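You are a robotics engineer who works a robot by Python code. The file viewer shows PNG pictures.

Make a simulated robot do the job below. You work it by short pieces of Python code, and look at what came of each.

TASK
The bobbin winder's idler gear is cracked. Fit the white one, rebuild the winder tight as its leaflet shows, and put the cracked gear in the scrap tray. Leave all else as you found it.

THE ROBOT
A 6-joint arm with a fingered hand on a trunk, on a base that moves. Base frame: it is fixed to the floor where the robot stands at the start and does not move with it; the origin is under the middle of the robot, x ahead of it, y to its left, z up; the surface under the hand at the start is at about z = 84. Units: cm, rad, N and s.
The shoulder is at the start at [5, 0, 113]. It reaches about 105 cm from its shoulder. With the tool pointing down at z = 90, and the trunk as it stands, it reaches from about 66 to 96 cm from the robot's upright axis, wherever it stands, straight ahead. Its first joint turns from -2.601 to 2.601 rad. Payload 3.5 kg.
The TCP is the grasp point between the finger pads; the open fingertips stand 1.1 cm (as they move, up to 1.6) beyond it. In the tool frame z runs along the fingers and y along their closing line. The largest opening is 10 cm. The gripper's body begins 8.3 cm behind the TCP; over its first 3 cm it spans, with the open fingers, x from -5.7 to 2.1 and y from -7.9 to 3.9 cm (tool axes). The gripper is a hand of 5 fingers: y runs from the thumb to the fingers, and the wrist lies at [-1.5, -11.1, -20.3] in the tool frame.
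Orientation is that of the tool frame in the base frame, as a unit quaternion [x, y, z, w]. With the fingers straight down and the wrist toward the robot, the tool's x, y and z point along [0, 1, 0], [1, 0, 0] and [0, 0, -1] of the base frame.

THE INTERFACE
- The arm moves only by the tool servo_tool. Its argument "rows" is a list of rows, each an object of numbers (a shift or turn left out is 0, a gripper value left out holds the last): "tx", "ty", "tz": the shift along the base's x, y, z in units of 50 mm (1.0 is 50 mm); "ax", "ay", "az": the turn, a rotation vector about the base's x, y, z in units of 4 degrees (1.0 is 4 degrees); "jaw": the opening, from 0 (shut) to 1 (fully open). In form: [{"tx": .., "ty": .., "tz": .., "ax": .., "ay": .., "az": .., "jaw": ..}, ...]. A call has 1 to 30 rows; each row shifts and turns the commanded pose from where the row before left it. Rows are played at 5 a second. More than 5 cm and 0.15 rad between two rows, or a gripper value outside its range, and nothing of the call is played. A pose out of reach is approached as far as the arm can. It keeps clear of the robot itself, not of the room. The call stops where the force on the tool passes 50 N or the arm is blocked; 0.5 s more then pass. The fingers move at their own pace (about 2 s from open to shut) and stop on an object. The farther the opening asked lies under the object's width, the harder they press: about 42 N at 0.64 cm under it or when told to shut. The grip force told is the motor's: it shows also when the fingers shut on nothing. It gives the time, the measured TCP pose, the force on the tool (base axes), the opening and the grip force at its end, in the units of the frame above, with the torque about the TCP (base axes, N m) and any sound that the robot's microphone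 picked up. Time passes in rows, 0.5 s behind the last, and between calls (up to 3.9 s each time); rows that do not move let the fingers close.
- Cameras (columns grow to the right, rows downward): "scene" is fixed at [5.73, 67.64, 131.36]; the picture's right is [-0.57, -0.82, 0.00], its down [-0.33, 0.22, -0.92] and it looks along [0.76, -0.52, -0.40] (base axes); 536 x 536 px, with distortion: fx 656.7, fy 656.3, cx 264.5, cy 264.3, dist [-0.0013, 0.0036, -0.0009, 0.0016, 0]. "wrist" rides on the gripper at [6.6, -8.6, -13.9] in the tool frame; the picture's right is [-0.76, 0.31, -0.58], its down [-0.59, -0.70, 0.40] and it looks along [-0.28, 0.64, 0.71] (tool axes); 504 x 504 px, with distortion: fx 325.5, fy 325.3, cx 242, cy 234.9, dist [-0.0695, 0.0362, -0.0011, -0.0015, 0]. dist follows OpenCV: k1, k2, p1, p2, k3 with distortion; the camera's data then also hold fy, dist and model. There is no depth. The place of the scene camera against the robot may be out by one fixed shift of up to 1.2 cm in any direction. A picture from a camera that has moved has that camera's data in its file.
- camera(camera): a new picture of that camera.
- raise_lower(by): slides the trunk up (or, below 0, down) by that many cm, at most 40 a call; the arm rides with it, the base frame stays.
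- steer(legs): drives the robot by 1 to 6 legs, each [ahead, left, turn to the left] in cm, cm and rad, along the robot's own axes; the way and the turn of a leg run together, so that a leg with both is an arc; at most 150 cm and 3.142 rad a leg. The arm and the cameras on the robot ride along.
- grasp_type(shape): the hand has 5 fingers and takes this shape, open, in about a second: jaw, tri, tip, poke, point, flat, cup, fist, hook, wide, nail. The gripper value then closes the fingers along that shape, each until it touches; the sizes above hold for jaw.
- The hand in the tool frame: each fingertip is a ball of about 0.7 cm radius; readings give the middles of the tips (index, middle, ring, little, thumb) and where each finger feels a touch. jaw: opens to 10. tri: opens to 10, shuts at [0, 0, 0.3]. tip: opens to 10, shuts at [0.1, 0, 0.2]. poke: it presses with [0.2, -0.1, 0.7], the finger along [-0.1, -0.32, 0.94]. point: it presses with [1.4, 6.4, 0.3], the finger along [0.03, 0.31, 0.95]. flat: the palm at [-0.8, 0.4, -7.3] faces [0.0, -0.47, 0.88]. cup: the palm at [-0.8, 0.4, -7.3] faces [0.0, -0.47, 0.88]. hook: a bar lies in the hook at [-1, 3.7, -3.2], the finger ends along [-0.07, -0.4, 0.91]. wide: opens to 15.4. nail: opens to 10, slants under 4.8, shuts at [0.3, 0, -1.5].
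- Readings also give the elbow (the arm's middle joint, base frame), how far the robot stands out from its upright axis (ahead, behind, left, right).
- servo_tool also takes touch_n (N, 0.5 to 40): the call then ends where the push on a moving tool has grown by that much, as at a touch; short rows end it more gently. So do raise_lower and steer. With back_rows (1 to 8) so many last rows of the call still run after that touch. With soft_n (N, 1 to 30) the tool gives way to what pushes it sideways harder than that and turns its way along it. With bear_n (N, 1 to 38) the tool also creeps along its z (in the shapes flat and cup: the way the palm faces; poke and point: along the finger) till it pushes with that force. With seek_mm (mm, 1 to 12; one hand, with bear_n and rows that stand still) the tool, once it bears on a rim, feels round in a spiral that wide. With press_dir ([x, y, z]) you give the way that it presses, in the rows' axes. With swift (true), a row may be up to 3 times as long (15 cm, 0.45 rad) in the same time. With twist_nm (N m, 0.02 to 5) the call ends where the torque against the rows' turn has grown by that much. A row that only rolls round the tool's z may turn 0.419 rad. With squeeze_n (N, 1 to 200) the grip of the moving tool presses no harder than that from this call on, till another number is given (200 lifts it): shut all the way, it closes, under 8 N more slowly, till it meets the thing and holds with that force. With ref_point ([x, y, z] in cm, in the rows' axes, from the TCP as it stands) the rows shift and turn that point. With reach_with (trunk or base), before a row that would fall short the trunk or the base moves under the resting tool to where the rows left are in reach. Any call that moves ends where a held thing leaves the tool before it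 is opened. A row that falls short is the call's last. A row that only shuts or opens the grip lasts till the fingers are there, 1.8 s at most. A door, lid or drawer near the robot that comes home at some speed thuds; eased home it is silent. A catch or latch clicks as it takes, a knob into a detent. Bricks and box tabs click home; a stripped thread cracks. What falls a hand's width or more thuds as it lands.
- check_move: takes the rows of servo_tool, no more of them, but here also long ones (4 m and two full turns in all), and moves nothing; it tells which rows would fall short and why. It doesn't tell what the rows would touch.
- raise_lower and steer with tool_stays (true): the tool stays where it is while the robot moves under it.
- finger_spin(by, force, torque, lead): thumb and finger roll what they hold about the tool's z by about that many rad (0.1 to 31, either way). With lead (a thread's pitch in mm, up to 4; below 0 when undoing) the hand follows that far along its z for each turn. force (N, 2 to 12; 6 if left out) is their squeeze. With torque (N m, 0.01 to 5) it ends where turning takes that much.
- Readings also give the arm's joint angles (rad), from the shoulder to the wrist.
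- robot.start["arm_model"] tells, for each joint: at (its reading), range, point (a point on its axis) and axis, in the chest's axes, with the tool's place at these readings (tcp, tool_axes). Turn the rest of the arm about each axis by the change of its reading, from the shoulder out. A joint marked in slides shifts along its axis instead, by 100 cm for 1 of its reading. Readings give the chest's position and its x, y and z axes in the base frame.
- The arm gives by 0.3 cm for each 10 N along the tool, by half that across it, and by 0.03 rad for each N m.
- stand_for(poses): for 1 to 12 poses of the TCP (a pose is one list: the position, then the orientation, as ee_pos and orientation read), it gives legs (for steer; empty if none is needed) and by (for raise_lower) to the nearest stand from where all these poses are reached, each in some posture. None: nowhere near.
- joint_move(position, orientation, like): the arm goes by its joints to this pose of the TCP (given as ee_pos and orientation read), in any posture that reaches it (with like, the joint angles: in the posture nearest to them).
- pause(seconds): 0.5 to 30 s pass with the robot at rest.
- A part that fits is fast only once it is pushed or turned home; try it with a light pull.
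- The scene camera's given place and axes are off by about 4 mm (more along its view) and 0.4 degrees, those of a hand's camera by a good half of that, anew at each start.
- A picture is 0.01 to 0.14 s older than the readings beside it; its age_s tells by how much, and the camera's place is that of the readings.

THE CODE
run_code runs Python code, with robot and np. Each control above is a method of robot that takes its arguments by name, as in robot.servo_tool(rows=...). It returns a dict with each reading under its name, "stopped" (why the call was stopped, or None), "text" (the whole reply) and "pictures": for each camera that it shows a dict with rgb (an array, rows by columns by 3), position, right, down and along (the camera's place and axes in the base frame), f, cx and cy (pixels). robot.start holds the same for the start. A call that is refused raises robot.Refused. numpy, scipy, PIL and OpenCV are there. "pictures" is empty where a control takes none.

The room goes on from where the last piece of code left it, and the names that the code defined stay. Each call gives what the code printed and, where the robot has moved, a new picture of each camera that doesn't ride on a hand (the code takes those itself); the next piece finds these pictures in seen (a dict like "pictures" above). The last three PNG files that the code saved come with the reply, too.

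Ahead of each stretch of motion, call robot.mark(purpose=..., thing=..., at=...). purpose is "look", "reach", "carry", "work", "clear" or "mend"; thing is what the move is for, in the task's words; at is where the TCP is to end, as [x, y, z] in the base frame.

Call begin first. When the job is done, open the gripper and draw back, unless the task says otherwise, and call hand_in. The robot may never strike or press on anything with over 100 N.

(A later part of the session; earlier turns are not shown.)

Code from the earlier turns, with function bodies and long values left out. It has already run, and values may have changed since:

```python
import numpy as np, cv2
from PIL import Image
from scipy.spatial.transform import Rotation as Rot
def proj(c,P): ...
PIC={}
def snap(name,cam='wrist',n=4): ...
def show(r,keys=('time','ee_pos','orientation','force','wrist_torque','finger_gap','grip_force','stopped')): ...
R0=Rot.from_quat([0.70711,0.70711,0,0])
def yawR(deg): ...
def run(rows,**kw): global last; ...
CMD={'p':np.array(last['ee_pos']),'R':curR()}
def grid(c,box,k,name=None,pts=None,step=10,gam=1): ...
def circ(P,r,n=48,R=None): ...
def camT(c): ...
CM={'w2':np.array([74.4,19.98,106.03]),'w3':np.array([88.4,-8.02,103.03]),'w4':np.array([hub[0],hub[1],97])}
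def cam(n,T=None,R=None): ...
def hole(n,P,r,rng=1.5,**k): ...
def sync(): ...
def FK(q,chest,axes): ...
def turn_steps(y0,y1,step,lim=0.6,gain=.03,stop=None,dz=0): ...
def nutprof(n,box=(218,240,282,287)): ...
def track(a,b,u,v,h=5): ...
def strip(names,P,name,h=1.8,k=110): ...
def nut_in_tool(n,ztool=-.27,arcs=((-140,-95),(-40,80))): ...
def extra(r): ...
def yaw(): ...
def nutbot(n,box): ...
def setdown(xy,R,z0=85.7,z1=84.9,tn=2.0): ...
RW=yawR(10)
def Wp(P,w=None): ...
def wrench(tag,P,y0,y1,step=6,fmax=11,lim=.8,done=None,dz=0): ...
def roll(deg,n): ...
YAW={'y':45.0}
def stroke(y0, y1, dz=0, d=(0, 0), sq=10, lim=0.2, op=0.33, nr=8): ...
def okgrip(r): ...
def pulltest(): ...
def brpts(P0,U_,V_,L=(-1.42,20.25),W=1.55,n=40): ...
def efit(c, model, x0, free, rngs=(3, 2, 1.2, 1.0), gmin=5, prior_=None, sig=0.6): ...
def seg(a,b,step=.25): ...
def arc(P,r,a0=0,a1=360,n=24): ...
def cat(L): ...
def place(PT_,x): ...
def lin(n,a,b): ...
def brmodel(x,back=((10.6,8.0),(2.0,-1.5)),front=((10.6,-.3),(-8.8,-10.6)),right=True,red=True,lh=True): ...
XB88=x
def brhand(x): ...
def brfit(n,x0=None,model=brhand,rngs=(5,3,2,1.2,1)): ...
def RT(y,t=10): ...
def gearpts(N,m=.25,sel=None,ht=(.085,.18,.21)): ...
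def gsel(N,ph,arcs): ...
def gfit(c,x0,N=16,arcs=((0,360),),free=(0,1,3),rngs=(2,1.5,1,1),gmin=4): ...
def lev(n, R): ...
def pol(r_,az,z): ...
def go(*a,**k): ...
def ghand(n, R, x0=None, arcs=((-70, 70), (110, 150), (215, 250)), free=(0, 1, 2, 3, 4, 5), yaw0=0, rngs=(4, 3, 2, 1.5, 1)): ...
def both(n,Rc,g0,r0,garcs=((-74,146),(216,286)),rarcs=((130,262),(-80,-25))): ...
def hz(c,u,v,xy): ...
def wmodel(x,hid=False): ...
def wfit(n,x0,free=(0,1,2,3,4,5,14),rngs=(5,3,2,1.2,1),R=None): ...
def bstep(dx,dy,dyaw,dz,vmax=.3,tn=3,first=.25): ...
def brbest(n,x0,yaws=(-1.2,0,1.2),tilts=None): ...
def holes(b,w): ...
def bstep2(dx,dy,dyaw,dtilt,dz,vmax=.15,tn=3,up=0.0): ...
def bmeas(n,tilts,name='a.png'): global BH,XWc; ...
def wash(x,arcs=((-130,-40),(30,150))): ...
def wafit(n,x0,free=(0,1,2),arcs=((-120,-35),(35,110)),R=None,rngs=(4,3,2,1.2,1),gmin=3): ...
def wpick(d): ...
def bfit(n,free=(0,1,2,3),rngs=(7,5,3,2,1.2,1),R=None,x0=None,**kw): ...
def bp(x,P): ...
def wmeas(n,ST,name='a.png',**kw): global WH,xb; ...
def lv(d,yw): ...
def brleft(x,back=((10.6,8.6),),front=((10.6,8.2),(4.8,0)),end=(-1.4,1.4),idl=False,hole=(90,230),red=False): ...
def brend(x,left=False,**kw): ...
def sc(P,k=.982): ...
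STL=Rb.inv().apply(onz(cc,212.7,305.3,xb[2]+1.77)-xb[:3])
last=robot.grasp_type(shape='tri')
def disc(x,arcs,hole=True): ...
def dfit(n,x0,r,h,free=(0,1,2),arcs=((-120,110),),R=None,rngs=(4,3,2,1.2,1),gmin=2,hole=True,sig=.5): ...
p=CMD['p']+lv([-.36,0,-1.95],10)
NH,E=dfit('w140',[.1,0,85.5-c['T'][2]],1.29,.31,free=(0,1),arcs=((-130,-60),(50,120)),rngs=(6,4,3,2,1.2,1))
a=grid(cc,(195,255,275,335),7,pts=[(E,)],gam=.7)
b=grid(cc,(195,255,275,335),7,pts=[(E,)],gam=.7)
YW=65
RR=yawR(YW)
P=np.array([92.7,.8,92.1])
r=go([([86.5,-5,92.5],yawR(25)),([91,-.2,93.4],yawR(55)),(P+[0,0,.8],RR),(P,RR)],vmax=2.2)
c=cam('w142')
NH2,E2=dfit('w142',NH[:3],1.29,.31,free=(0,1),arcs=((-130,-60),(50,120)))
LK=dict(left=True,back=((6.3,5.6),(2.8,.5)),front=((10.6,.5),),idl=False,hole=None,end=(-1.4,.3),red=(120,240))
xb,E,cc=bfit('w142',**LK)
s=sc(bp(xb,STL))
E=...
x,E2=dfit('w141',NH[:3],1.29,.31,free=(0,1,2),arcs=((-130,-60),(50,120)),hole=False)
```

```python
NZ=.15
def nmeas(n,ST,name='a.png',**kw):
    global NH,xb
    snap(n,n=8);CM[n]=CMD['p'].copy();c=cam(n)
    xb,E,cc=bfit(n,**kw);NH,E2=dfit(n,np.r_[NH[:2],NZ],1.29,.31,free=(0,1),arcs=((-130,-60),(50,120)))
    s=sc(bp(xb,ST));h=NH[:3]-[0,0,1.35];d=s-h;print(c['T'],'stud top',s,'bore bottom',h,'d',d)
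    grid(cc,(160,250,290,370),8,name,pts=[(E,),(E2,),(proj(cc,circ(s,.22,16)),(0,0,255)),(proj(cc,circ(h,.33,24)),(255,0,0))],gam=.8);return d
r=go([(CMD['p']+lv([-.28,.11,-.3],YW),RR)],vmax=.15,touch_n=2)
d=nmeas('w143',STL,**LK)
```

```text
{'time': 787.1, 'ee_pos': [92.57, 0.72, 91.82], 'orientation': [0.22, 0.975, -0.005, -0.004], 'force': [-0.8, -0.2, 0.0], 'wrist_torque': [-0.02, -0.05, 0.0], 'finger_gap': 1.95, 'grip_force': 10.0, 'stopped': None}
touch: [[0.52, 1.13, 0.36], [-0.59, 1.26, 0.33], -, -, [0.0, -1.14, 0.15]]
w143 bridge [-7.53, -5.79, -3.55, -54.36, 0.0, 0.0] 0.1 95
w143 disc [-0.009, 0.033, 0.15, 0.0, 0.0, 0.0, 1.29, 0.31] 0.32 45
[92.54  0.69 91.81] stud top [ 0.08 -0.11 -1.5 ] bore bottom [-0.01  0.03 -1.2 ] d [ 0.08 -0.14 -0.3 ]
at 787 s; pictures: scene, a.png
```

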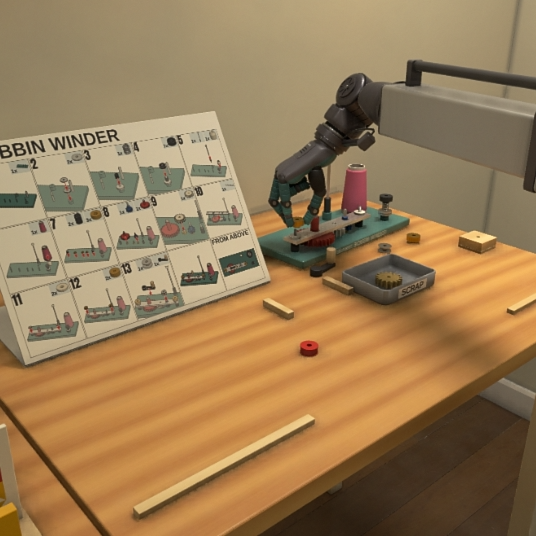

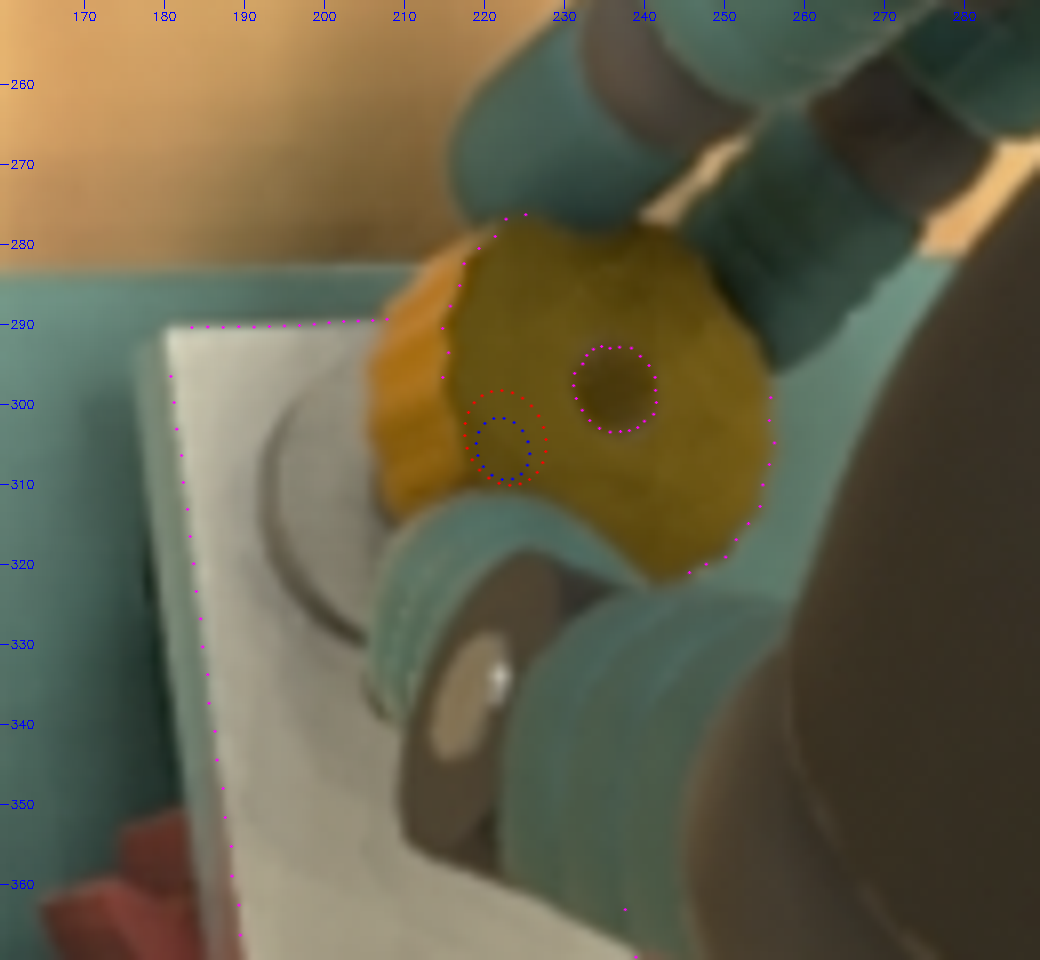

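```python
p=CMD['p']+lv([.06,-.11,0],YW)
r=go([(p+[0,0,-.08],RR),(p+[0,0,-1.7],RR)],vmax=.1,ease=False,touch_n=2.5)
d=nmeas('w144',STL,**LK)
```

```text
{'time': 789.4, 'ee_pos': [92.73, 0.72, 91.37], 'orientation': [0.218, 0.976, -0.004, -0.002], 'force': [1.8, 1.9, 0.9], 'wrist_torque': [0.03, -0.06, -0.03], 'finger_gap': 1.97, 'grip_force': 9.8, 'stopped': "stopped in row 9: the force on the tool changed by as much as was asked; the commanded pose now lies on the row's line, as far along as the tool got"}
touch: [[0.49, 1.13, 0.48], [-0.66, 1.19, 0.39], -, -, [-0.01, -1.17, 0.24]]
w144 bridge [-7.65, -5.59, -2.96, -54.64, 0.0, 0.0] 0.1 94
w144 disc [-0.012, -0.002, 0.15, 0.0, 0.0, 0.0, 1.29, 0.31] 0.43 44
[92.69  0.69 91.36] stud top [-0.02  0.05 -0.92] bore bottom [-0.01 -0.   -1.2 ] d [-0.01  0.05  0.28]
at 789 s; pictures: scene, a.png
```

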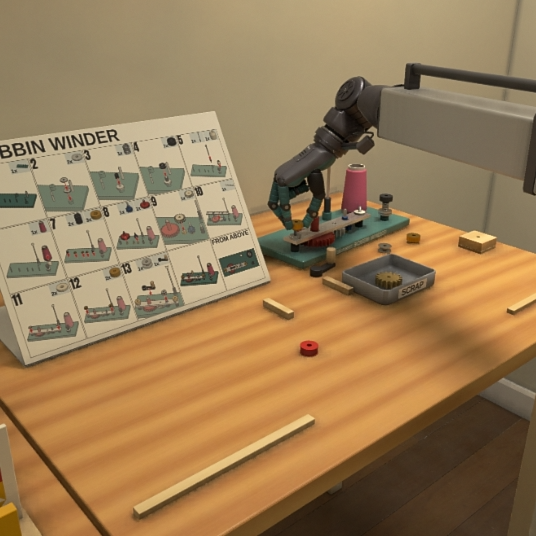

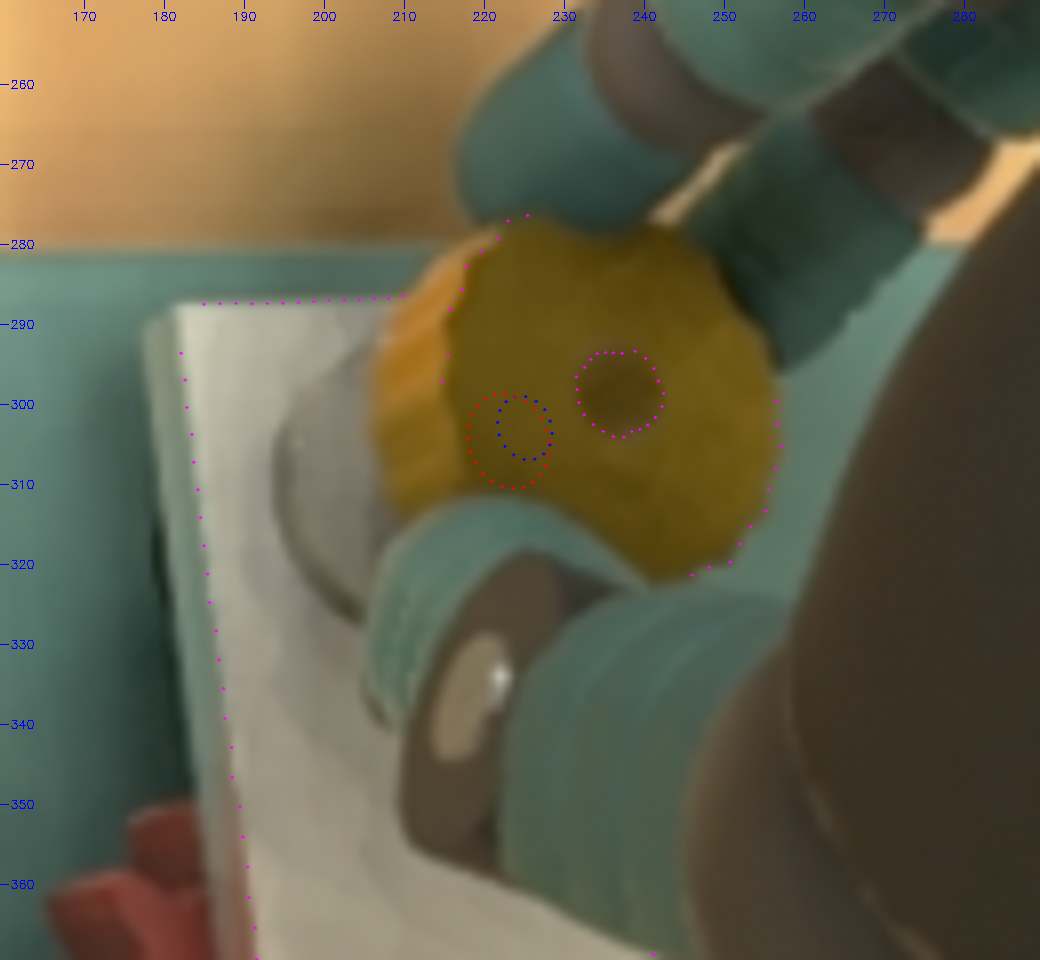

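```python
p=CMD['p']+lv([.05,-.01,0],YW)
r=go([(p+[0,0,-.08],RR),(p+[0,0,-1.3],RR)],vmax=.1,ease=False,touch_n=3.5)
d=nmeas('w145',STL,**LK)
```

```text
{'time': 792.5, 'ee_pos': [92.76, 0.81, 90.57], 'orientation': [0.218, 0.976, -0.005, -0.002], 'force': [1.6, -0.2, 1.5], 'wrist_torque': [0.01, -0.03, 0.01], 'finger_gap': 1.94, 'grip_force': 10.5, 'stopped': "stopped in row 13: the force on the tool changed by as much as was asked; the commanded pose now lies on the row's line, as far along as the tool got"}
touch: [[0.47, 1.1, 0.35], [-0.71, 1.18, 0.24], -, -, [-0.06, -1.17, 0.24]]
w145 bridge [-7.79, -5.57, -2.13, -54.55, 0.0, 0.0] 0.1 91
w145 disc [-0.057, -0.055, 0.15, 0.0, 0.0, 0.0, 1.29, 0.31] 0.3 44
[92.75  0.73 90.52] stud top [-0.17  0.08 -0.11] bore bottom [-0.06 -0.05 -1.2 ] d [-0.11  0.13  1.09]
at 792 s; pictures: scene, a.png
```

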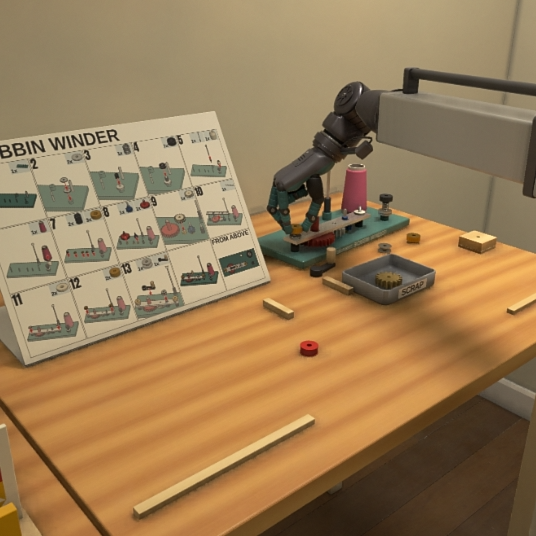

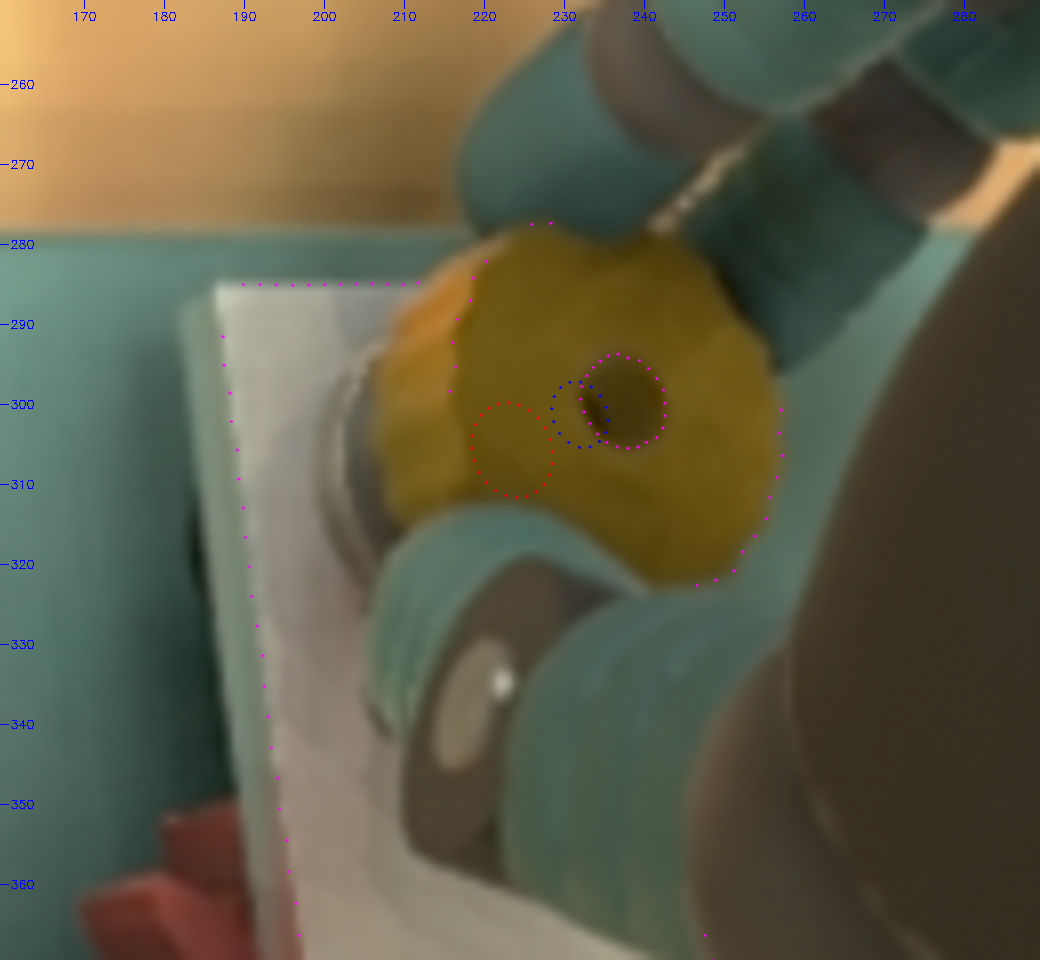

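```python
robot.mark(purpose='work',thing='left thumb nut',at=[92.75,.72,90.0])
print(CMD['p'])
rows=roll(-90,9)
for q in rows: q['tz']=-.06/5/9
r=run(rows,twist_nm=.2);show(r);print(r['fingertips'],r.get('touch'),extra(r))
if not r['stopped']:
    CMD['p']=CMD['p']+[0,0,-.06];YAW['y']=-25;CMD['R']=yawR(-25)
    snap('w146',n=6);CM['w146']=CMD['p'].copy();x,E=dfit('w146',np.r_[NH[:2],NZ],1.29,.31,free=(0,1),arcs=((-130,-60),(50,120)))
    ims=[grid(cam('w146'),(195,255,275,335),6,gam=.7)]
    for k in range(3):
        r=stroke(68,-27,dz=-.06 if k==0 else -.03)
        n='w147_%d'%k;snap(n,n=6);CM[n]=CMD['p'].copy();x,E=dfit(n,np.r_[NH[:2],NZ],1.29,.31,free=(0,1),arcs=((-130,-60),(50,120)))
        ims.append(grid(cam(n),(195,255,275,335),6,gam=.7))
        if not okgrip(r): break
    while len(ims)<4: ims.append(ims[-1]*0)
    Image.fromarray(np.vstack([np.hstack(ims[:2]),np.hstack(ims[2:])])).save('a.png')
```

```text
[92.64  0.64 90.52]
{'time': 794.6, 'ee_pos': [92.81, 0.77, 90.55], 'orientation': [0.845, 0.534, -0.001, -0.002], 'force': [1.9, 5.0, 0.7], 'wrist_torque': [0.03, -0.03, 0.02], 'finger_gap': 1.92, 'grip_force': 10.2, 'stopped': None}
[[0.88, 1.48, 0.37], [-0.87, 1.61, 0.28], [-2.31, -1.96, -5.59], [-3.23, -1.67, -6.33], [0.1, -1.71, 0.24]] [[0.64, 1.25, 0.43], [-0.58, 1.23, 0.38], None, None, [0.14, -1.25, 0.31]] ['touch: [[0.64, 1.25, 0.43], [-0.58, 1.23, 0.38], -, -, [0.14, -1.25, 0.31]]']
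w146 disc [-0.045, 0.089, 0.15, 0.0, 0.0, 0.0, 1.29, 0.31] 0.22 44
801.4 [92.89, 0.64, 90.39] [-0.5, -0.3, -1.1] | [93.02, 0.93, 90.46] [0.1, 2.2, 0.2] tq 0.02 gap 1.96 10.3 th [-0.04, -1.55] None 
w147_0 disc [0.115, -0.054, 0.15, 0.0, 0.0, 0.0, 1.29, 0.31] 0.29 44
807.7 [92.92, 0.79, 90.28] [0.1, 0.9, 0.9] | [92.9, 0.84, 90.27] [2.1, 1.4, -0.9] tq 0.04 gap 2.0 10.0 th [0.07, -1.73] None 
w147_1 disc [0.093, -0.056, 0.15, 0.0, 0.0, 0.0, 1.29, 0.31] 0.21 41
813.9 [92.84, 0.79, 90.25] [0.3, 1.0, 0.2] | [92.88, 0.83, 90.25] [1.9, 5.0, -0.2] tq 0.0 gap 1.81 9.9 th [0.06, -1.75] None 
w147_2 disc [0.037, -0.006, 0.15, 0.0, 0.0, 0.0, 1.29, 0.31] 0.39 44
at 814 s; pictures: scene, a.png
```

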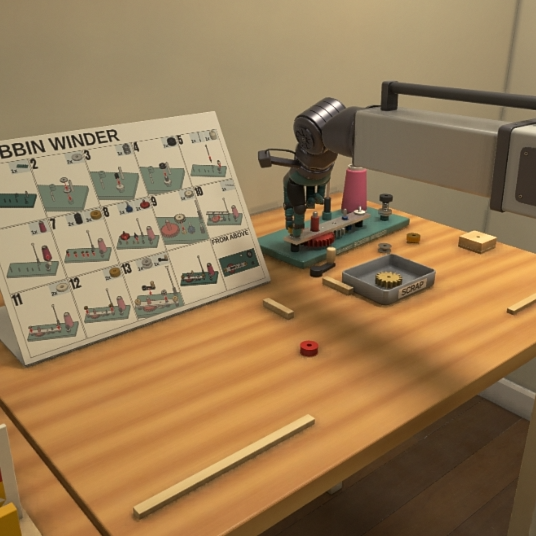

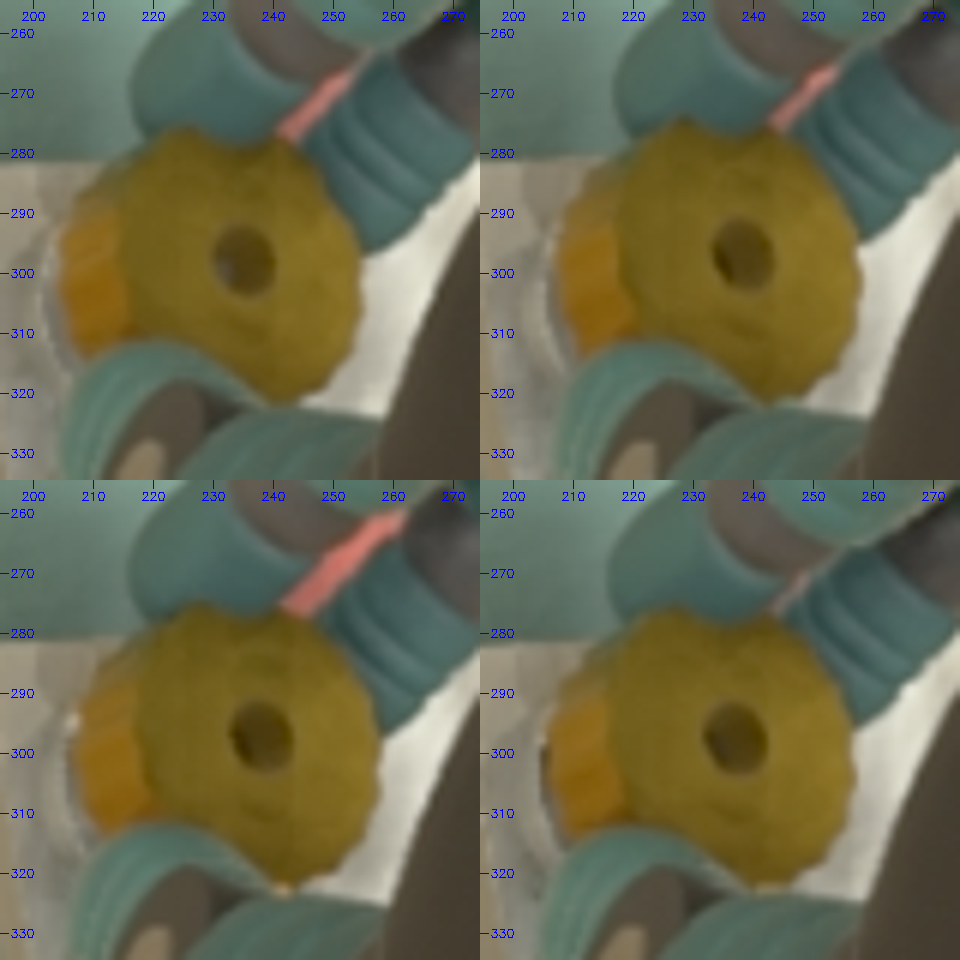

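```python
LK2=dict(left=True,back=((10.7,9.8),),front=((10.7,10.0),),idl=False,hole=None,end=(-1.45,1.45))
def nuth(n,ST,zb=None,free=(0,1,3),**kw):
    c=cam(n);R=Rot.from_quat(PIC[n]['q']);yw=np.degrees((R*R0.inv()).as_rotvec()[2]);Rz=Rot.from_euler('z',-yw,degrees=True)
    cc=cam(n,np.zeros(3),R0);z=(88.39-c['T'][2]-.2) if zb is None else zb
    Rb=Rot.from_euler('z',10.4-yw,degrees=True);y=XB88.copy();y[:6]=np.r_[np.array([.2,-.2,z])-Rb.apply([0,np.sign(ST[1])*9.55,0]),10.4-yw,0,0]
    x,E,e,m=efit(cc,lambda x:brend(x,**kw),y,list(free),rngs=(6,4,3,2,1.2,1),gmin=3,prior_=lambda y:[(y[3]-(10.4-yw))*3])
    y=np.r_[NH[:2],NZ,0,0,0,1.29,.31]
    xn,E2,e2,m2=efit(cc,lambda x:disc(x,((-130,-60),(50,120))),y,[0,1],rngs=(4,3,2,1.2,1),gmin=2,sig=.5)
    uv=proj(cc,xn[:3])[0];f=bp(x,[ST[0],ST[1],0]);q=hz(cc,uv[0],uv[1],f[:2])
    print(n,'height',round((q[2]-f[2])*.982,3),'miss',np.round(q[:2]-f[:2],2),'foot',np.round(sc(f),2),e.__round__(2),m);return cc,E,E2
for n in ['w146','w147_0','w147_1','w147_2']: cc,E,E2=nuth(n,STL,**LK2)
grid(cc,(150,240,290,360),7,'a.png',pts=[(E,),(E2,)],gam=.8)
_=nuth('w145',STL,free=(0,1,2,3),**LK)
```

```text
w146 height 2.205 miss [0.03 0.03] foot [-0.09  0.07 -2.03] 0.22 23
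w147_0 height 2.567 miss [-0.   -0.01] foot [-0.2   0.2  -1.92] 0.19 24
w147_1 height 2.149 miss [0.04 0.05] foot [-0.06 -0.01 -1.82] 0.2 19
w147_2 height 2.141 miss [0.04 0.05] foot [-0.12  0.04 -1.8 ] 0.11 21
w145 height 2.196 miss [-0.03 -0.04] foot [-0.14  0.08 -1.85] 0.1 91
at 814 s; pictures: a.png
```

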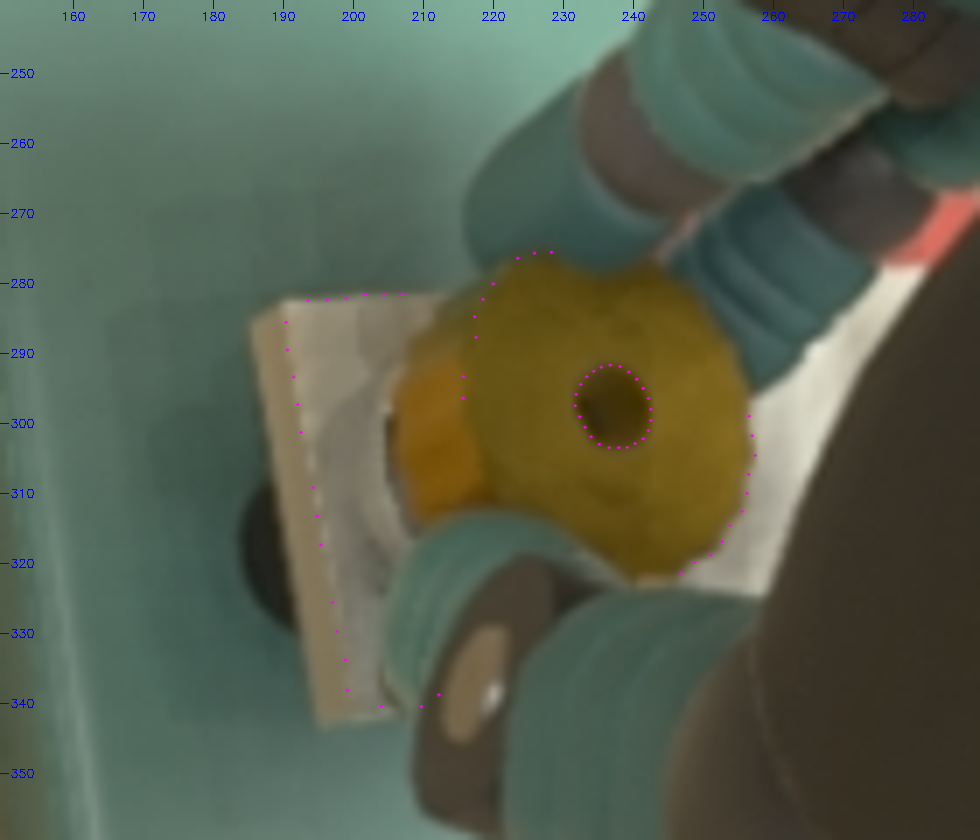

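```python
def strokes(N,tag,y0,y1,ST,kw,d0=(0,0),dz=-.025):
    for k in range(N):
        r=stroke(y0,y1,dz=dz,d=d0 if k==0 else (0,0),nr=7)
        n='%s_%d'%(tag,k);snap(n,n=6);CM[n]=CMD['p'].copy()
        if r['stopped'] or not okgrip(r): print('halt',r['fingertips'],r.get('touch'));break
        out=nuth(n,ST,**kw)
    grid(cam(n),(150,240,290,360),7,'a.png',gam=.8);return r
r=strokes(4,'w148',68,-27,STL,LK2,d0=(.02,.05))
```

```text
820.4 [92.9, 0.73, 90.29] [-0.3, 0.8, 0.3] | [93.02, 0.82, 90.22] [0.1, 5.0, -0.2] tq 0.0 gap 1.79 9.9 th [-0.02, -1.69] None 
w148_0 height 1.92 miss [0.05 0.07] foot [ 0.04 -0.15 -1.81] 0.18 17
826.7 [92.88, 0.8, 90.14] [-0.7, -0.8, 0.3] | [92.91, 0.84, 90.25] [1.4, 3.2, 0.5] tq 0.03 gap 1.99 10.4 th [0.01, -1.64] None 
w148_1 height 2.475 miss [-0.02 -0.03] foot [-0.18  0.2  -1.81] 0.2 22
833.1 [92.8, 0.69, 90.09] [-0.7, -0.1, -0.2] | [92.94, 0.76, 90.13] [0.8, 5.6, 0.0] tq 0.06 gap 2.03 9.7 th [0.11, -1.67] None 
w148_2 height 2.052 miss [0.03 0.04] foot [-0.06  0.01 -1.72] 0.13 19
839.7 [92.92, 0.67, 90.32] [-0.1, 0.6, -0.5] | [92.9, 0.8, 90.3] [2.4, 3.5, -0.5] tq 0.05 gap 1.99 9.4 th [0.14, -1.67] None 
w148_3 height 2.407 miss [-0.02 -0.03] foot [-0.23  0.17 -1.79] 0.15 22
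at 840 s; pictures: scene, a.png
```

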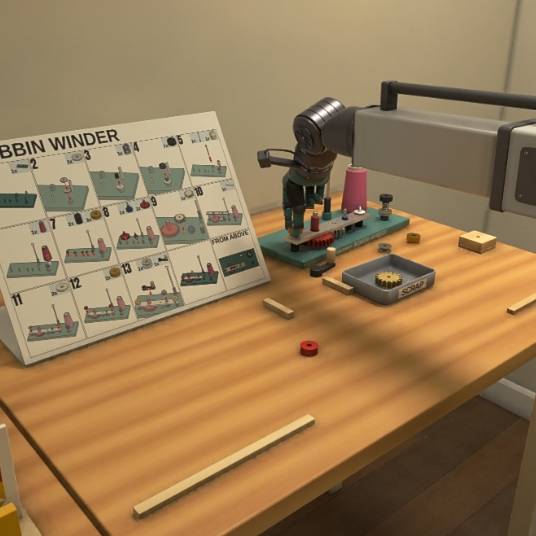

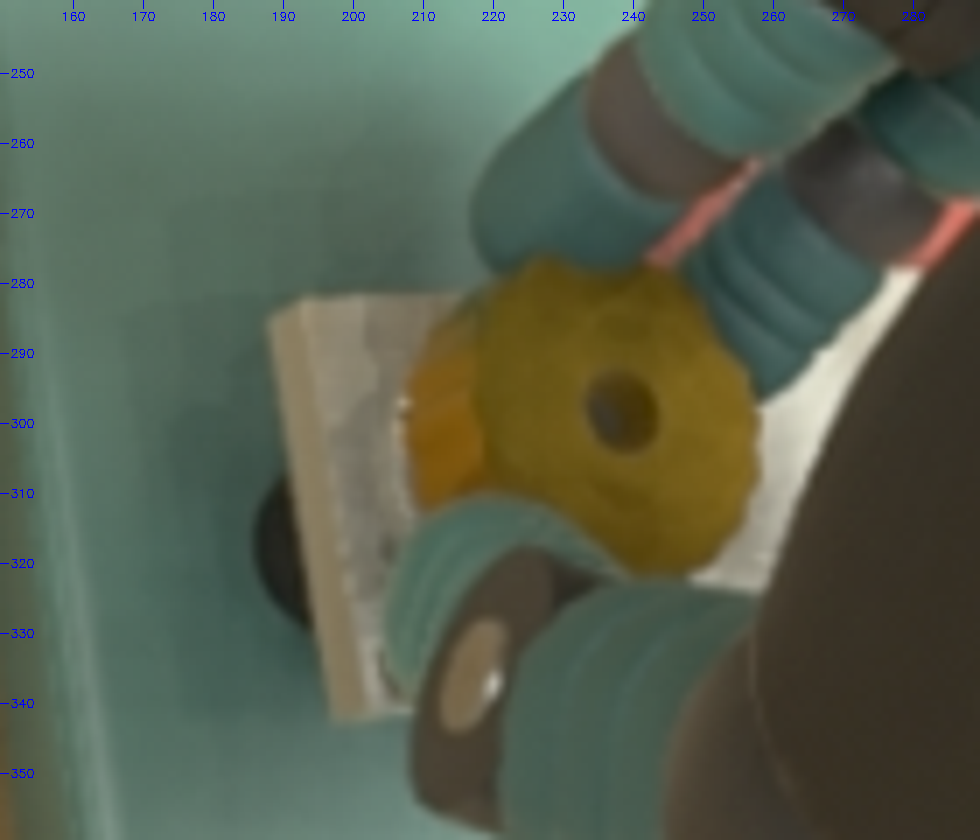

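```python
def stroke(y0,y1,dz=0,d=(0,0),sq=10,lim=.13,op=.33,nr=7,dr=(0,0)):
    n0=max(3,int(np.ceil(abs(y0-YAW['y'])/19))+1);back=roll(y0-YAW['y'],n0);sh=np.r_[np.array(d,float)-YAW.get('dr',np.zeros(2)),dz]
    for q in back: q.update(tx=float(sh[0]/5/n0),ty=float(sh[1]/5/n0),tz=float(sh[2]/5/n0))
    r=run([{'jaw':op}]+back+[{},{'jaw':0.0}],squeeze_n=sq);YAW['dr']=np.zeros(2)
    if r['stopped']: sync();YAW['y']=yaw();return r
    CMD['p']=CMD['p']+sh;r0=r;fw=roll(y1-y0,nr)
    for q in fw: q.update(tx=dr[0]/5/nr,ty=dr[1]/5/nr)
    r=run(fw,twist_nm=lim)
    if r['stopped']: sync();YAW['y']=yaw()
    else: YAW['y']=y1;CMD['R']=yawR(y1);CMD['p']=CMD['p']+np.r_[dr,0];YAW['dr']=np.array(dr,float)
    print(r['time'],r0['ee_pos'],r0['force'],r0['grip_force'],'|',r['ee_pos'],r['force'],'tq',r['wrist_torque'][2],'gap',r['finger_gap'],r['grip_force'],'th',r['fingertips'][4][:2],r['stopped'],r.get('heard',''))
    return r
def strokes(N,tag,y0,y1,ST,kw,d0=(0,0),dz=-.025,**k2):
    for k in range(N):
        r=stroke(y0,y1,dz=dz,d=d0 if k==0 else (0,0),**k2)
        n='%s_%d'%(tag,k);snap(n,n=6);CM[n]=CMD['p'].copy()
        if r['stopped'] or not okgrip(r): print('halt',r['fingertips'],r.get('touch'));break
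        if kw: out=nuth(n,ST,**kw)
    grid(cam(n),(150,240,290,360),7,'a.png',gam=.8);return r
r=strokes(6,'w149',68,-27,STL,LK2,dr=(.03,.08))
```

```text
845.7 [92.84, 0.87, 90.36] [0.9, 2.5, 0.7] 7.0 | [92.78, 0.83, 90.21] [3.9, 1.6, 0.1] tq 0.0 gap 1.93 10.2 th [0.05, -1.69] None 
w149_0 height 2.376 miss [-0.01 -0.02] foot [-0.22  0.2  -1.74] 0.1 21
852.4 [92.87, 0.78, 90.23] [-0.2, 1.0, 0.2] 4.8 | [92.96, 0.81, 90.26] [7.5, 0.4, -0.9] tq 0.03 gap 1.69 9.9 th [0.12, -1.7] None 
w149_1 height 2.368 miss [-0.01 -0.01] foot [-0.29  0.13 -1.75] 0.19 23
859.2 [92.68, 0.83, 90.16] [-2.0, 0.5, 0.1] 9.9 | [92.92, 1.08, 90.2] [5.7, 4.3, 0.2] tq 0.04 gap 1.52 9.9 th [-0.08, -1.69] None 
w149_2 height 2.336 miss [0.01 0.01] foot [-0.29  0.06 -1.71] 0.15 23
866.2 [92.79, 0.68, 90.16] [0.4, -0.2, -0.1] 5.8 | [92.84, 0.92, 90.1] [4.7, 3.3, 0.3] tq 0.07 gap 2.03 10.6 th [0.1, -1.46] None 
w149_3 height 2.324 miss [-0.02 -0.03] foot [-0.08  0.17 -1.69] 0.11 21
873.0 [92.56, 0.74, 90.29] [0.3, 0.8, -0.1] 6.9 | [92.81, 1.03, 90.26] [5.2, 3.7, 0.3] tq 0.06 gap 1.7 10.1 th [0.13, -1.51] None 
w149_4 height 2.285 miss [0.03 0.04] foot [-0.23  0.03 -1.71] 0.18 24
880.6 [92.5, 0.84, 90.21] [-0.3, 3.1, -0.2] 10.5 | [92.83, 1.18, 90.18] [10.0, 5.7, 1.0] tq 0.09 gap 1.97 9.9 th [0.01, -1.52] None 
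halt [[0.93, 1.42, 0.42], [-0.87, 1.96, 0.41], [-2.28, -1.91, -5.39], [-3.21, -1.77, -6.22], [0.01, -1.52, 0.19]] [[0.73, 1.16, 0.41], [-0.85, 1.44, 0.31], None, None, [-0.15, -0.98, 0.2]]
at 881 s; pictures: scene, a.png
```

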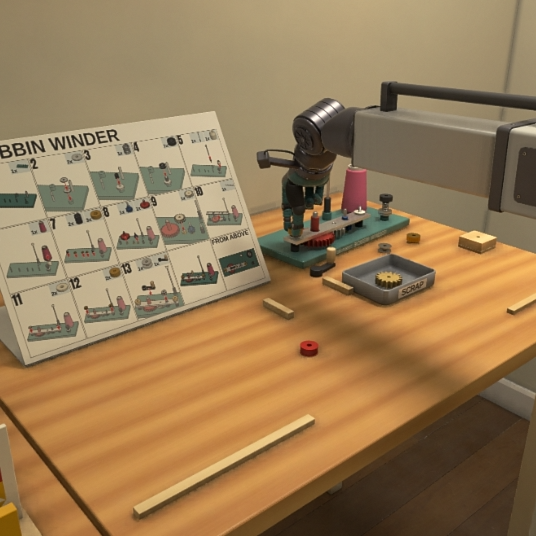

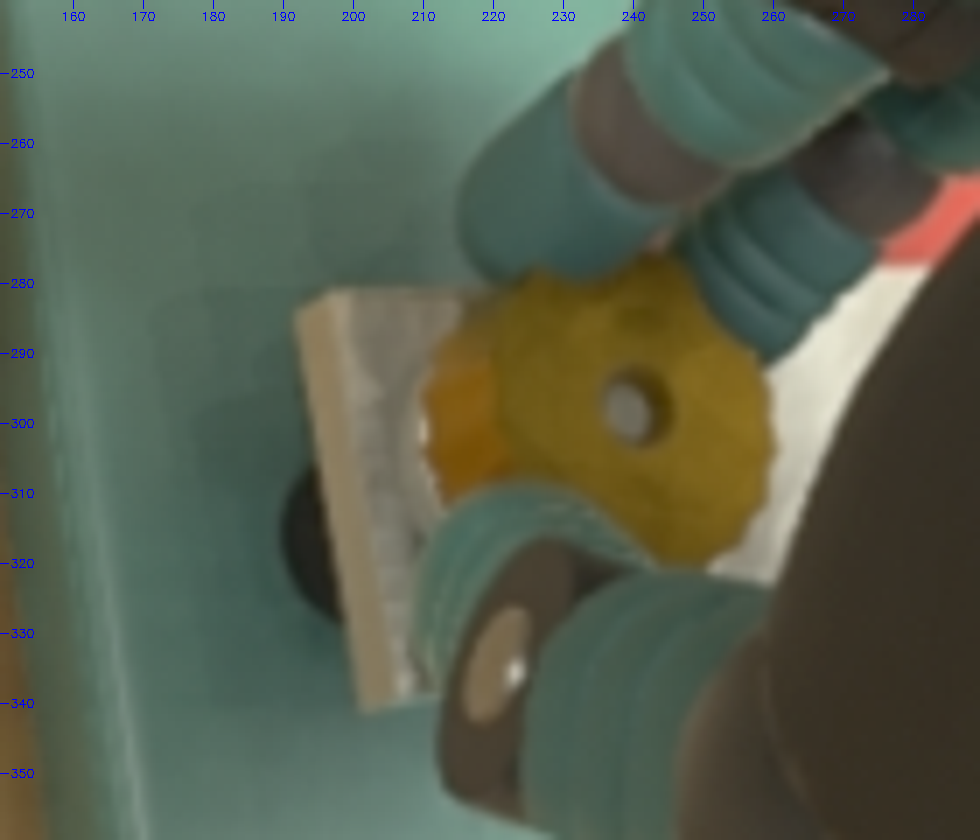

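```python
snap('s84','scene',n=8)
for u,v in [(385,200),(405,220),(355,185),(330,212),(358,214)]: print((u,v),track('s83','s84',u,v))
print(CMD['p'],YAW)
def nutw(n,zt=None):
    c=cam(n);cc=cam(n,np.zeros(3),R0);T=(camT(PIC[n])+PIC[n]['tcp'])/2;R=Rot.from_quat(PIC[n]['q'])
    y=np.r_[.1,-.05,(zt if zt else 90.3)-T[2],0,0,0,1.29,.31]
    xn,E2,e2,m2=efit(cc,lambda x:disc(x,((-130,-60),(50,120))),y,[0,1],rngs=(5,4,3,2,1.2,1),gmin=2,sig=.5)
    W=T+(R*R0.inv()).apply(xn[:3]);print(n,'T',T,'cmd',CM.get(n),'nut lev',xn[:3],'world',W);return W,xn[:3]
for n,zt in [('w145',90.62),('w146',90.6),('w147_1',90.55),('w148_0',90.5),('w148_3',90.42),('w149_1',90.37),('w149_3',90.32),('w149_4',90.3),('w149_5',90.28)]: nutw(n,zt)
```

```text
(385, 200) (array([0.12, 0.  ]), 0.9076797962188721)
(405, 220) (array([0., 0.]), 0.9994848370552063)
(355, 185) (array([ 5.12, 10.  ]), 0.5312709212303162)
(330, 212) (array([0., 0.]), 0.9991828799247742)
(358, 214) (array([10.  , -4.38]), 0.3705615997314453)
[92.69  0.77 90.09] {'y': -27, 'dr': array([0.03, 0.08])}
w145 T [92.81  0.78 90.52] cmd [92.64  0.64 90.52] nut lev [-0.03 -0.08  0.1 ] world [92.87  0.73 90.62]
w146 T [92.87  0.8  90.53] cmd [92.64  0.64 90.46] nut lev [0.   0.05 0.07] world [92.89  0.85 90.6 ]
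w147_1 T [92.9   0.81 90.25] cmd [92.64  0.64 90.37] nut lev [0.   0.02 0.3 ] world [92.91  0.82 90.55]
w148_0 T [92.96  0.84 90.27] cmd [92.66  0.69 90.31] nut lev [ 0.02 -0.03  0.23] world [92.96  0.81 90.5 ]
w148_3 T [92.9   0.86 90.27] cmd [92.66  0.69 90.24] nut lev [ 0.05 -0.09  0.15] world [92.91  0.76 90.42]
w149_1 T [92.95  0.88 90.24] cmd [92.69  0.77 90.19] nut lev [ 0.   -0.12  0.13] world [92.9   0.77 90.37]
w149_3 T [92.81  0.91 90.18] cmd [92.69  0.77 90.14] nut lev [ 0.21 -0.1   0.14] world [92.95  0.73 90.32]
w149_4 T [92.86  1.06 90.21] cmd [92.69  0.77 90.11] nut lev [ 0.1  -0.18  0.09] world [92.88  0.85 90.3 ]
w149_5 T [92.84  1.13 90.18] cmd [92.69  0.77 90.09] nut lev [ 0.22 -0.23  0.1 ] world [92.93  0.82 90.28]
at 881 s; pictures: none, as the robot has not moved
```

```python
YAW['dr']=np.zeros(2)
r=strokes(3,'w150',68,-27,STL,LK2,d0=(.19,-.01),nr=11,lim=.12)
nutw([k for k in PIC if k.startswith('w150')][-1],90.22)
```

```text
888.2 [92.68, 0.88, 90.21] [-1.2, -0.5, 0.3] 7.0 | [92.85, 1.01, 90.31] [-0.5, 3.1, -0.1] tq 0.07 gap 1.78 10.2 th [-0.1, -1.58] stopped in row 8: the torque grew by the amount asked; the commanded pose is now the measured one 
halt [[0.87, 1.31, 0.29], [-0.9, 1.67, 0.36], [-2.33, -1.98, -5.5], [-3.19, -1.77, -6.28], [-0.1, -1.58, 0.3]] [[0.57, 0.97, 0.34], [-0.79, 1.29, 0.42], None, None, [-0.19, -1.04, 0.33]]
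w150_0 T [92.87  1.08 90.25] cmd [92.87  1.08 90.25] nut lev [ 0.11 -0.26 -0.03] world [92.99  0.82 90.22]
at 888 s; pictures: scene, a.png
```

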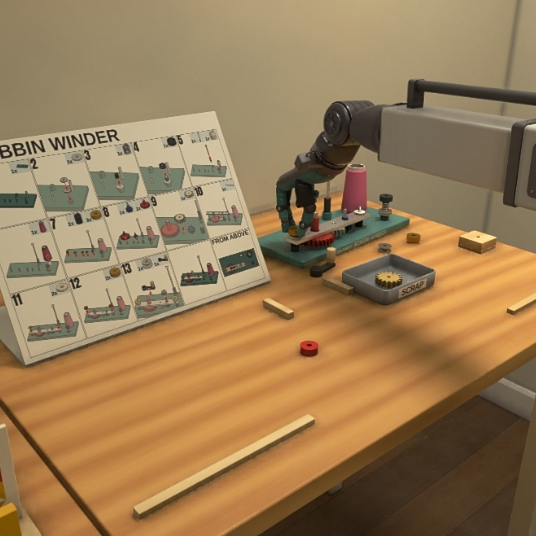

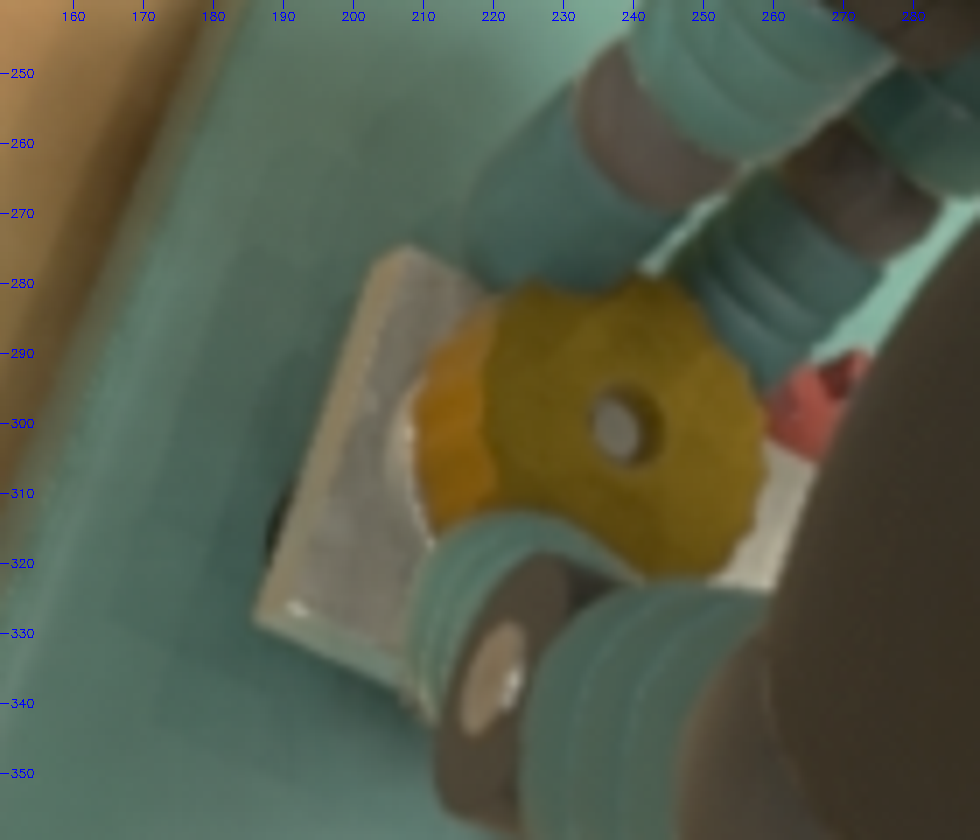

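```python
print(yaw(),last['wrist_torque'])
L=[(k,PIC[k]['tcp'].tolist(),round(float(np.degrees((Rot.from_quat(PIC[k]['q'])*R0.inv()).as_rotvec()[2])))) for k in PIC if not k.startswith('s') and PIC[k]['rgb'].shape[0]==504]
print(L[:60])
```

```text
2.999938684185681 [-0.01, 0.01, 0.07]
[('w0', [61.38, 42.03, 114.7], 0), ('w1', [69.96, 41.91, 114.82], 0), ('w2', [74.46, 20.01, 106.16], 0), ('w3', [88.46, -8.13, 102.9], 5), ('w4', [94.92, -3.76, 96.95], 5), ('w5', [95.37, -3.82, 92.17], 6), ('w6', [95.35, -3.77, 92.16], 6), ('w7', [95.53, -3.79, 93.54], 6), ('w8', [95.52, -3.99, 91.8], 6), ('w9', [95.31, -3.71, 94.16], 6), ('w10', [85.69, 0.41, 85.95], 12), ('w11', [85.7, 0.43, 85.3], 12), ('w12', [85.64, 0.57, 88.86], 12), ('w13', [96.25, -12.66, 92.59], 5), ('w14', [96.26, -12.5, 89.91], 5), ('w15', [96.31, -12.42, 92.35], 5), ('w16', [86.95, -15.63, 85.17], 5), ('w17', [86.86, -15.5, 87.98], 5), ('w18', [89.92, -5.88, 95.16], 5), ('w19', [95.0, 1.5, 92.65], 5), ('w20', [95.04, 1.64, 90.11], 5), ('w21', [94.96, 1.35, 90.41], 5), ('w22', [95.02, 1.69, 89.86], 5), ('w23', [94.73, 1.83, 90.0], 33), ('w24', [94.51, 1.89, 90.09], 43), ('w25', [94.92, 1.7, 90.05], -5), ('w26', [94.71, 1.75, 90.02], 24), ('w27', [94.71, 1.75, 90.02], 24), ('w28', [94.74, 1.76, 90.09], 34), ('w29', [94.19, 1.38, 89.85], 67), ('w30', [94.9, 1.6, 90.16], 5), ('w31', [94.44, 1.27, 90.12], 36), ('w32', [95.08, 1.54, 90.05], -8), ('w33', [95.13, 1.51, 90.13], -8), ('w34', [95.09, 1.53, 90.15], 4), ('w35_9', [94.94, 2.32, 90.03], 9), ('w35_14', [94.92, 2.27, 90.0], 14), ('w35_19', [94.89, 2.21, 89.95], 19), ('w35_24', [94.89, 2.19, 89.95], 24), ('w36', [94.98, 1.52, 89.97], -15), ('w37', [95.29, 1.84, 89.95], 35), ('w38', [95.11, 1.41, 90.15], 35), ('w39', [93.45, 0.99, 89.99], 35), ('w40', [93.49,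 0.94, 89.86], -30), ('w41', [93.33, 1.15, 89.9], -30), ('w41_1', [93.29, 1.06, 89.81], -24), ('w41_2', [93.36, 0.83, 89.79], -19), ('w41_3', [93.32, 0.79, 89.79], -13), ('w41_4', [93.34, 0.79, 89.78], -7), ('w41_5', [93.31, 0.88, 89.83], -1), ('w41_6', [93.34, 1.27, 89.75], 6), ('w42', [93.36, 1.25, 89.72], 6), ('w43', [93.19, 0.85, 90.5], 8), ('w44', [93.19, 0.85, 90.5], 8), ('w45', [92.99, 0.84, 90.05], 10), ('w46', [93.05, 0.63, 90.31], 59), ('w47', [92.7, 0.96, 90.05], 10), ('w48', [92.92, 0.74, 90.55], 70), ('w49', [93.0, 0.56, 90.29], 2), ('w50', [92.93, 0.74, 90.71], 72)]
at 888 s; pictures: none, as the robot has not moved
```

```python
def borecrop(n,k=16,h=14):
    cc=cam(n,np.zeros(3),R0);best=None
    for dx in(-.4,0,.4):
      for dy in(-.4,0,.4):
        y=np.r_[dx,dy,90.2-PIC[n]['tcp'][2],0,0,0,1.29,.31]
        xn,E2,e2,m2=efit(cc,lambda x:disc(x,((-130,-60),(50,120))),y,[0,1],rngs=(5,4,3,2,1.2,1),gmin=2,sig=.5)
        if best is None or m2>best[0]: best=(m2,xn)
    uv=proj(cc,best[1][:3])[0];M=np.array([[k,0,-k*(uv[0]-h)],[0,k,-k*(uv[1]-h)]],float)
    im=cv2.warpAffine(cc['rgb'],M,(2*h*k,2*h*k),flags=cv2.INTER_CUBIC);im=(255*(im/255.)**.6).astype(np.uint8);cv2.putText(im,n,(5,20),0,.7,(255,255,255),2);return im
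Image.fromarray(np.vstack([np.hstack([borecrop(n,12) for n in ['w20','w22','w58']]),np.hstack([borecrop(n,12) for n in ['w149_1','w149_5','w150_0']])])).save('a.png')
```

```text
at 888 s; pictures: a.png
```

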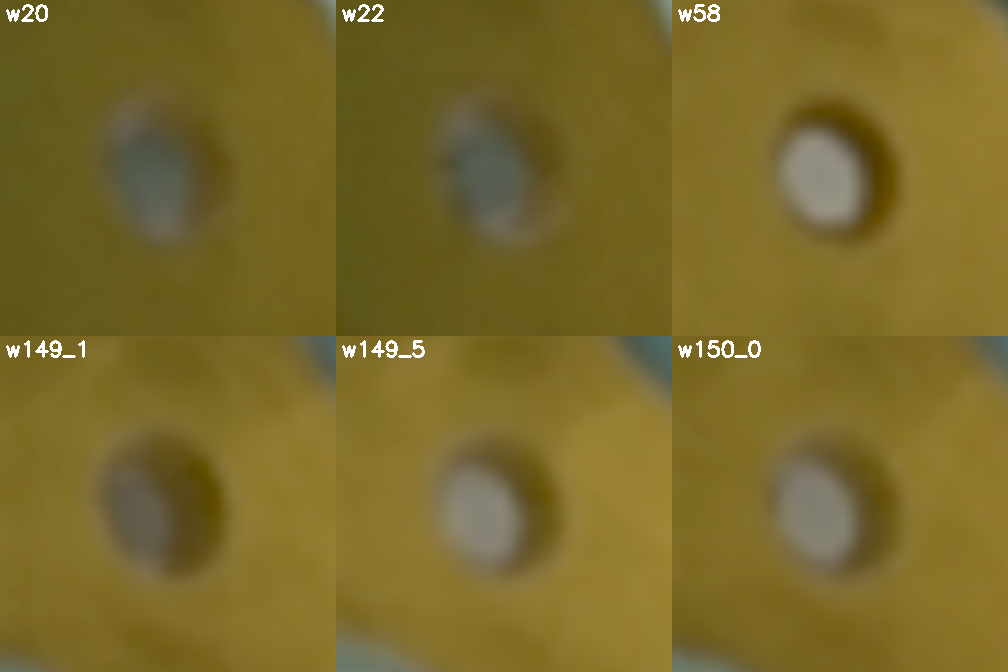

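```python
d0=np.array([92.9,.73])-CMD['p'][:2];dz=90.02-CMD['p'][2]
r=stroke(68,-27,dz=dz,d=d0,nr=12,lim=.15)
snap('w151',n=6);CM['w151']=CMD['p'].copy();nutw('w151',90.2);print(yaw(),r['fingertips'],r['wrist_torque'])
Image.fromarray(np.hstack([borecrop(n,12) for n in ['w20','w150_0','w151']])).save('a.png')
```

```text
894.5 [92.94, 0.69, 89.88] [-0.2, -0.6, -0.5] 10.0 | [92.9, 0.77, 89.79] [-0.6, 2.3, -0.2] tq 0.15 gap 1.73 10.6 th [-0.01, -1.61] stopped in row 6: the torque grew by the amount asked; the commanded pose is now the measured one 
w151 T [92.9   0.76 89.78] cmd [92.9   0.76 89.78] nut lev [0.03 0.04 0.42] world [92.91  0.81 90.2 ]
25.47921670708684 [[0.85, 1.51, 0.37], [-0.88, 1.5, 0.43], [-2.29, -2.07, -5.34], [-3.15, -1.77, -6.33], [-0.01, -1.61, 0.28]] [0.0, 0.02, 0.15]
at 894 s; pictures: scene, a.png
```

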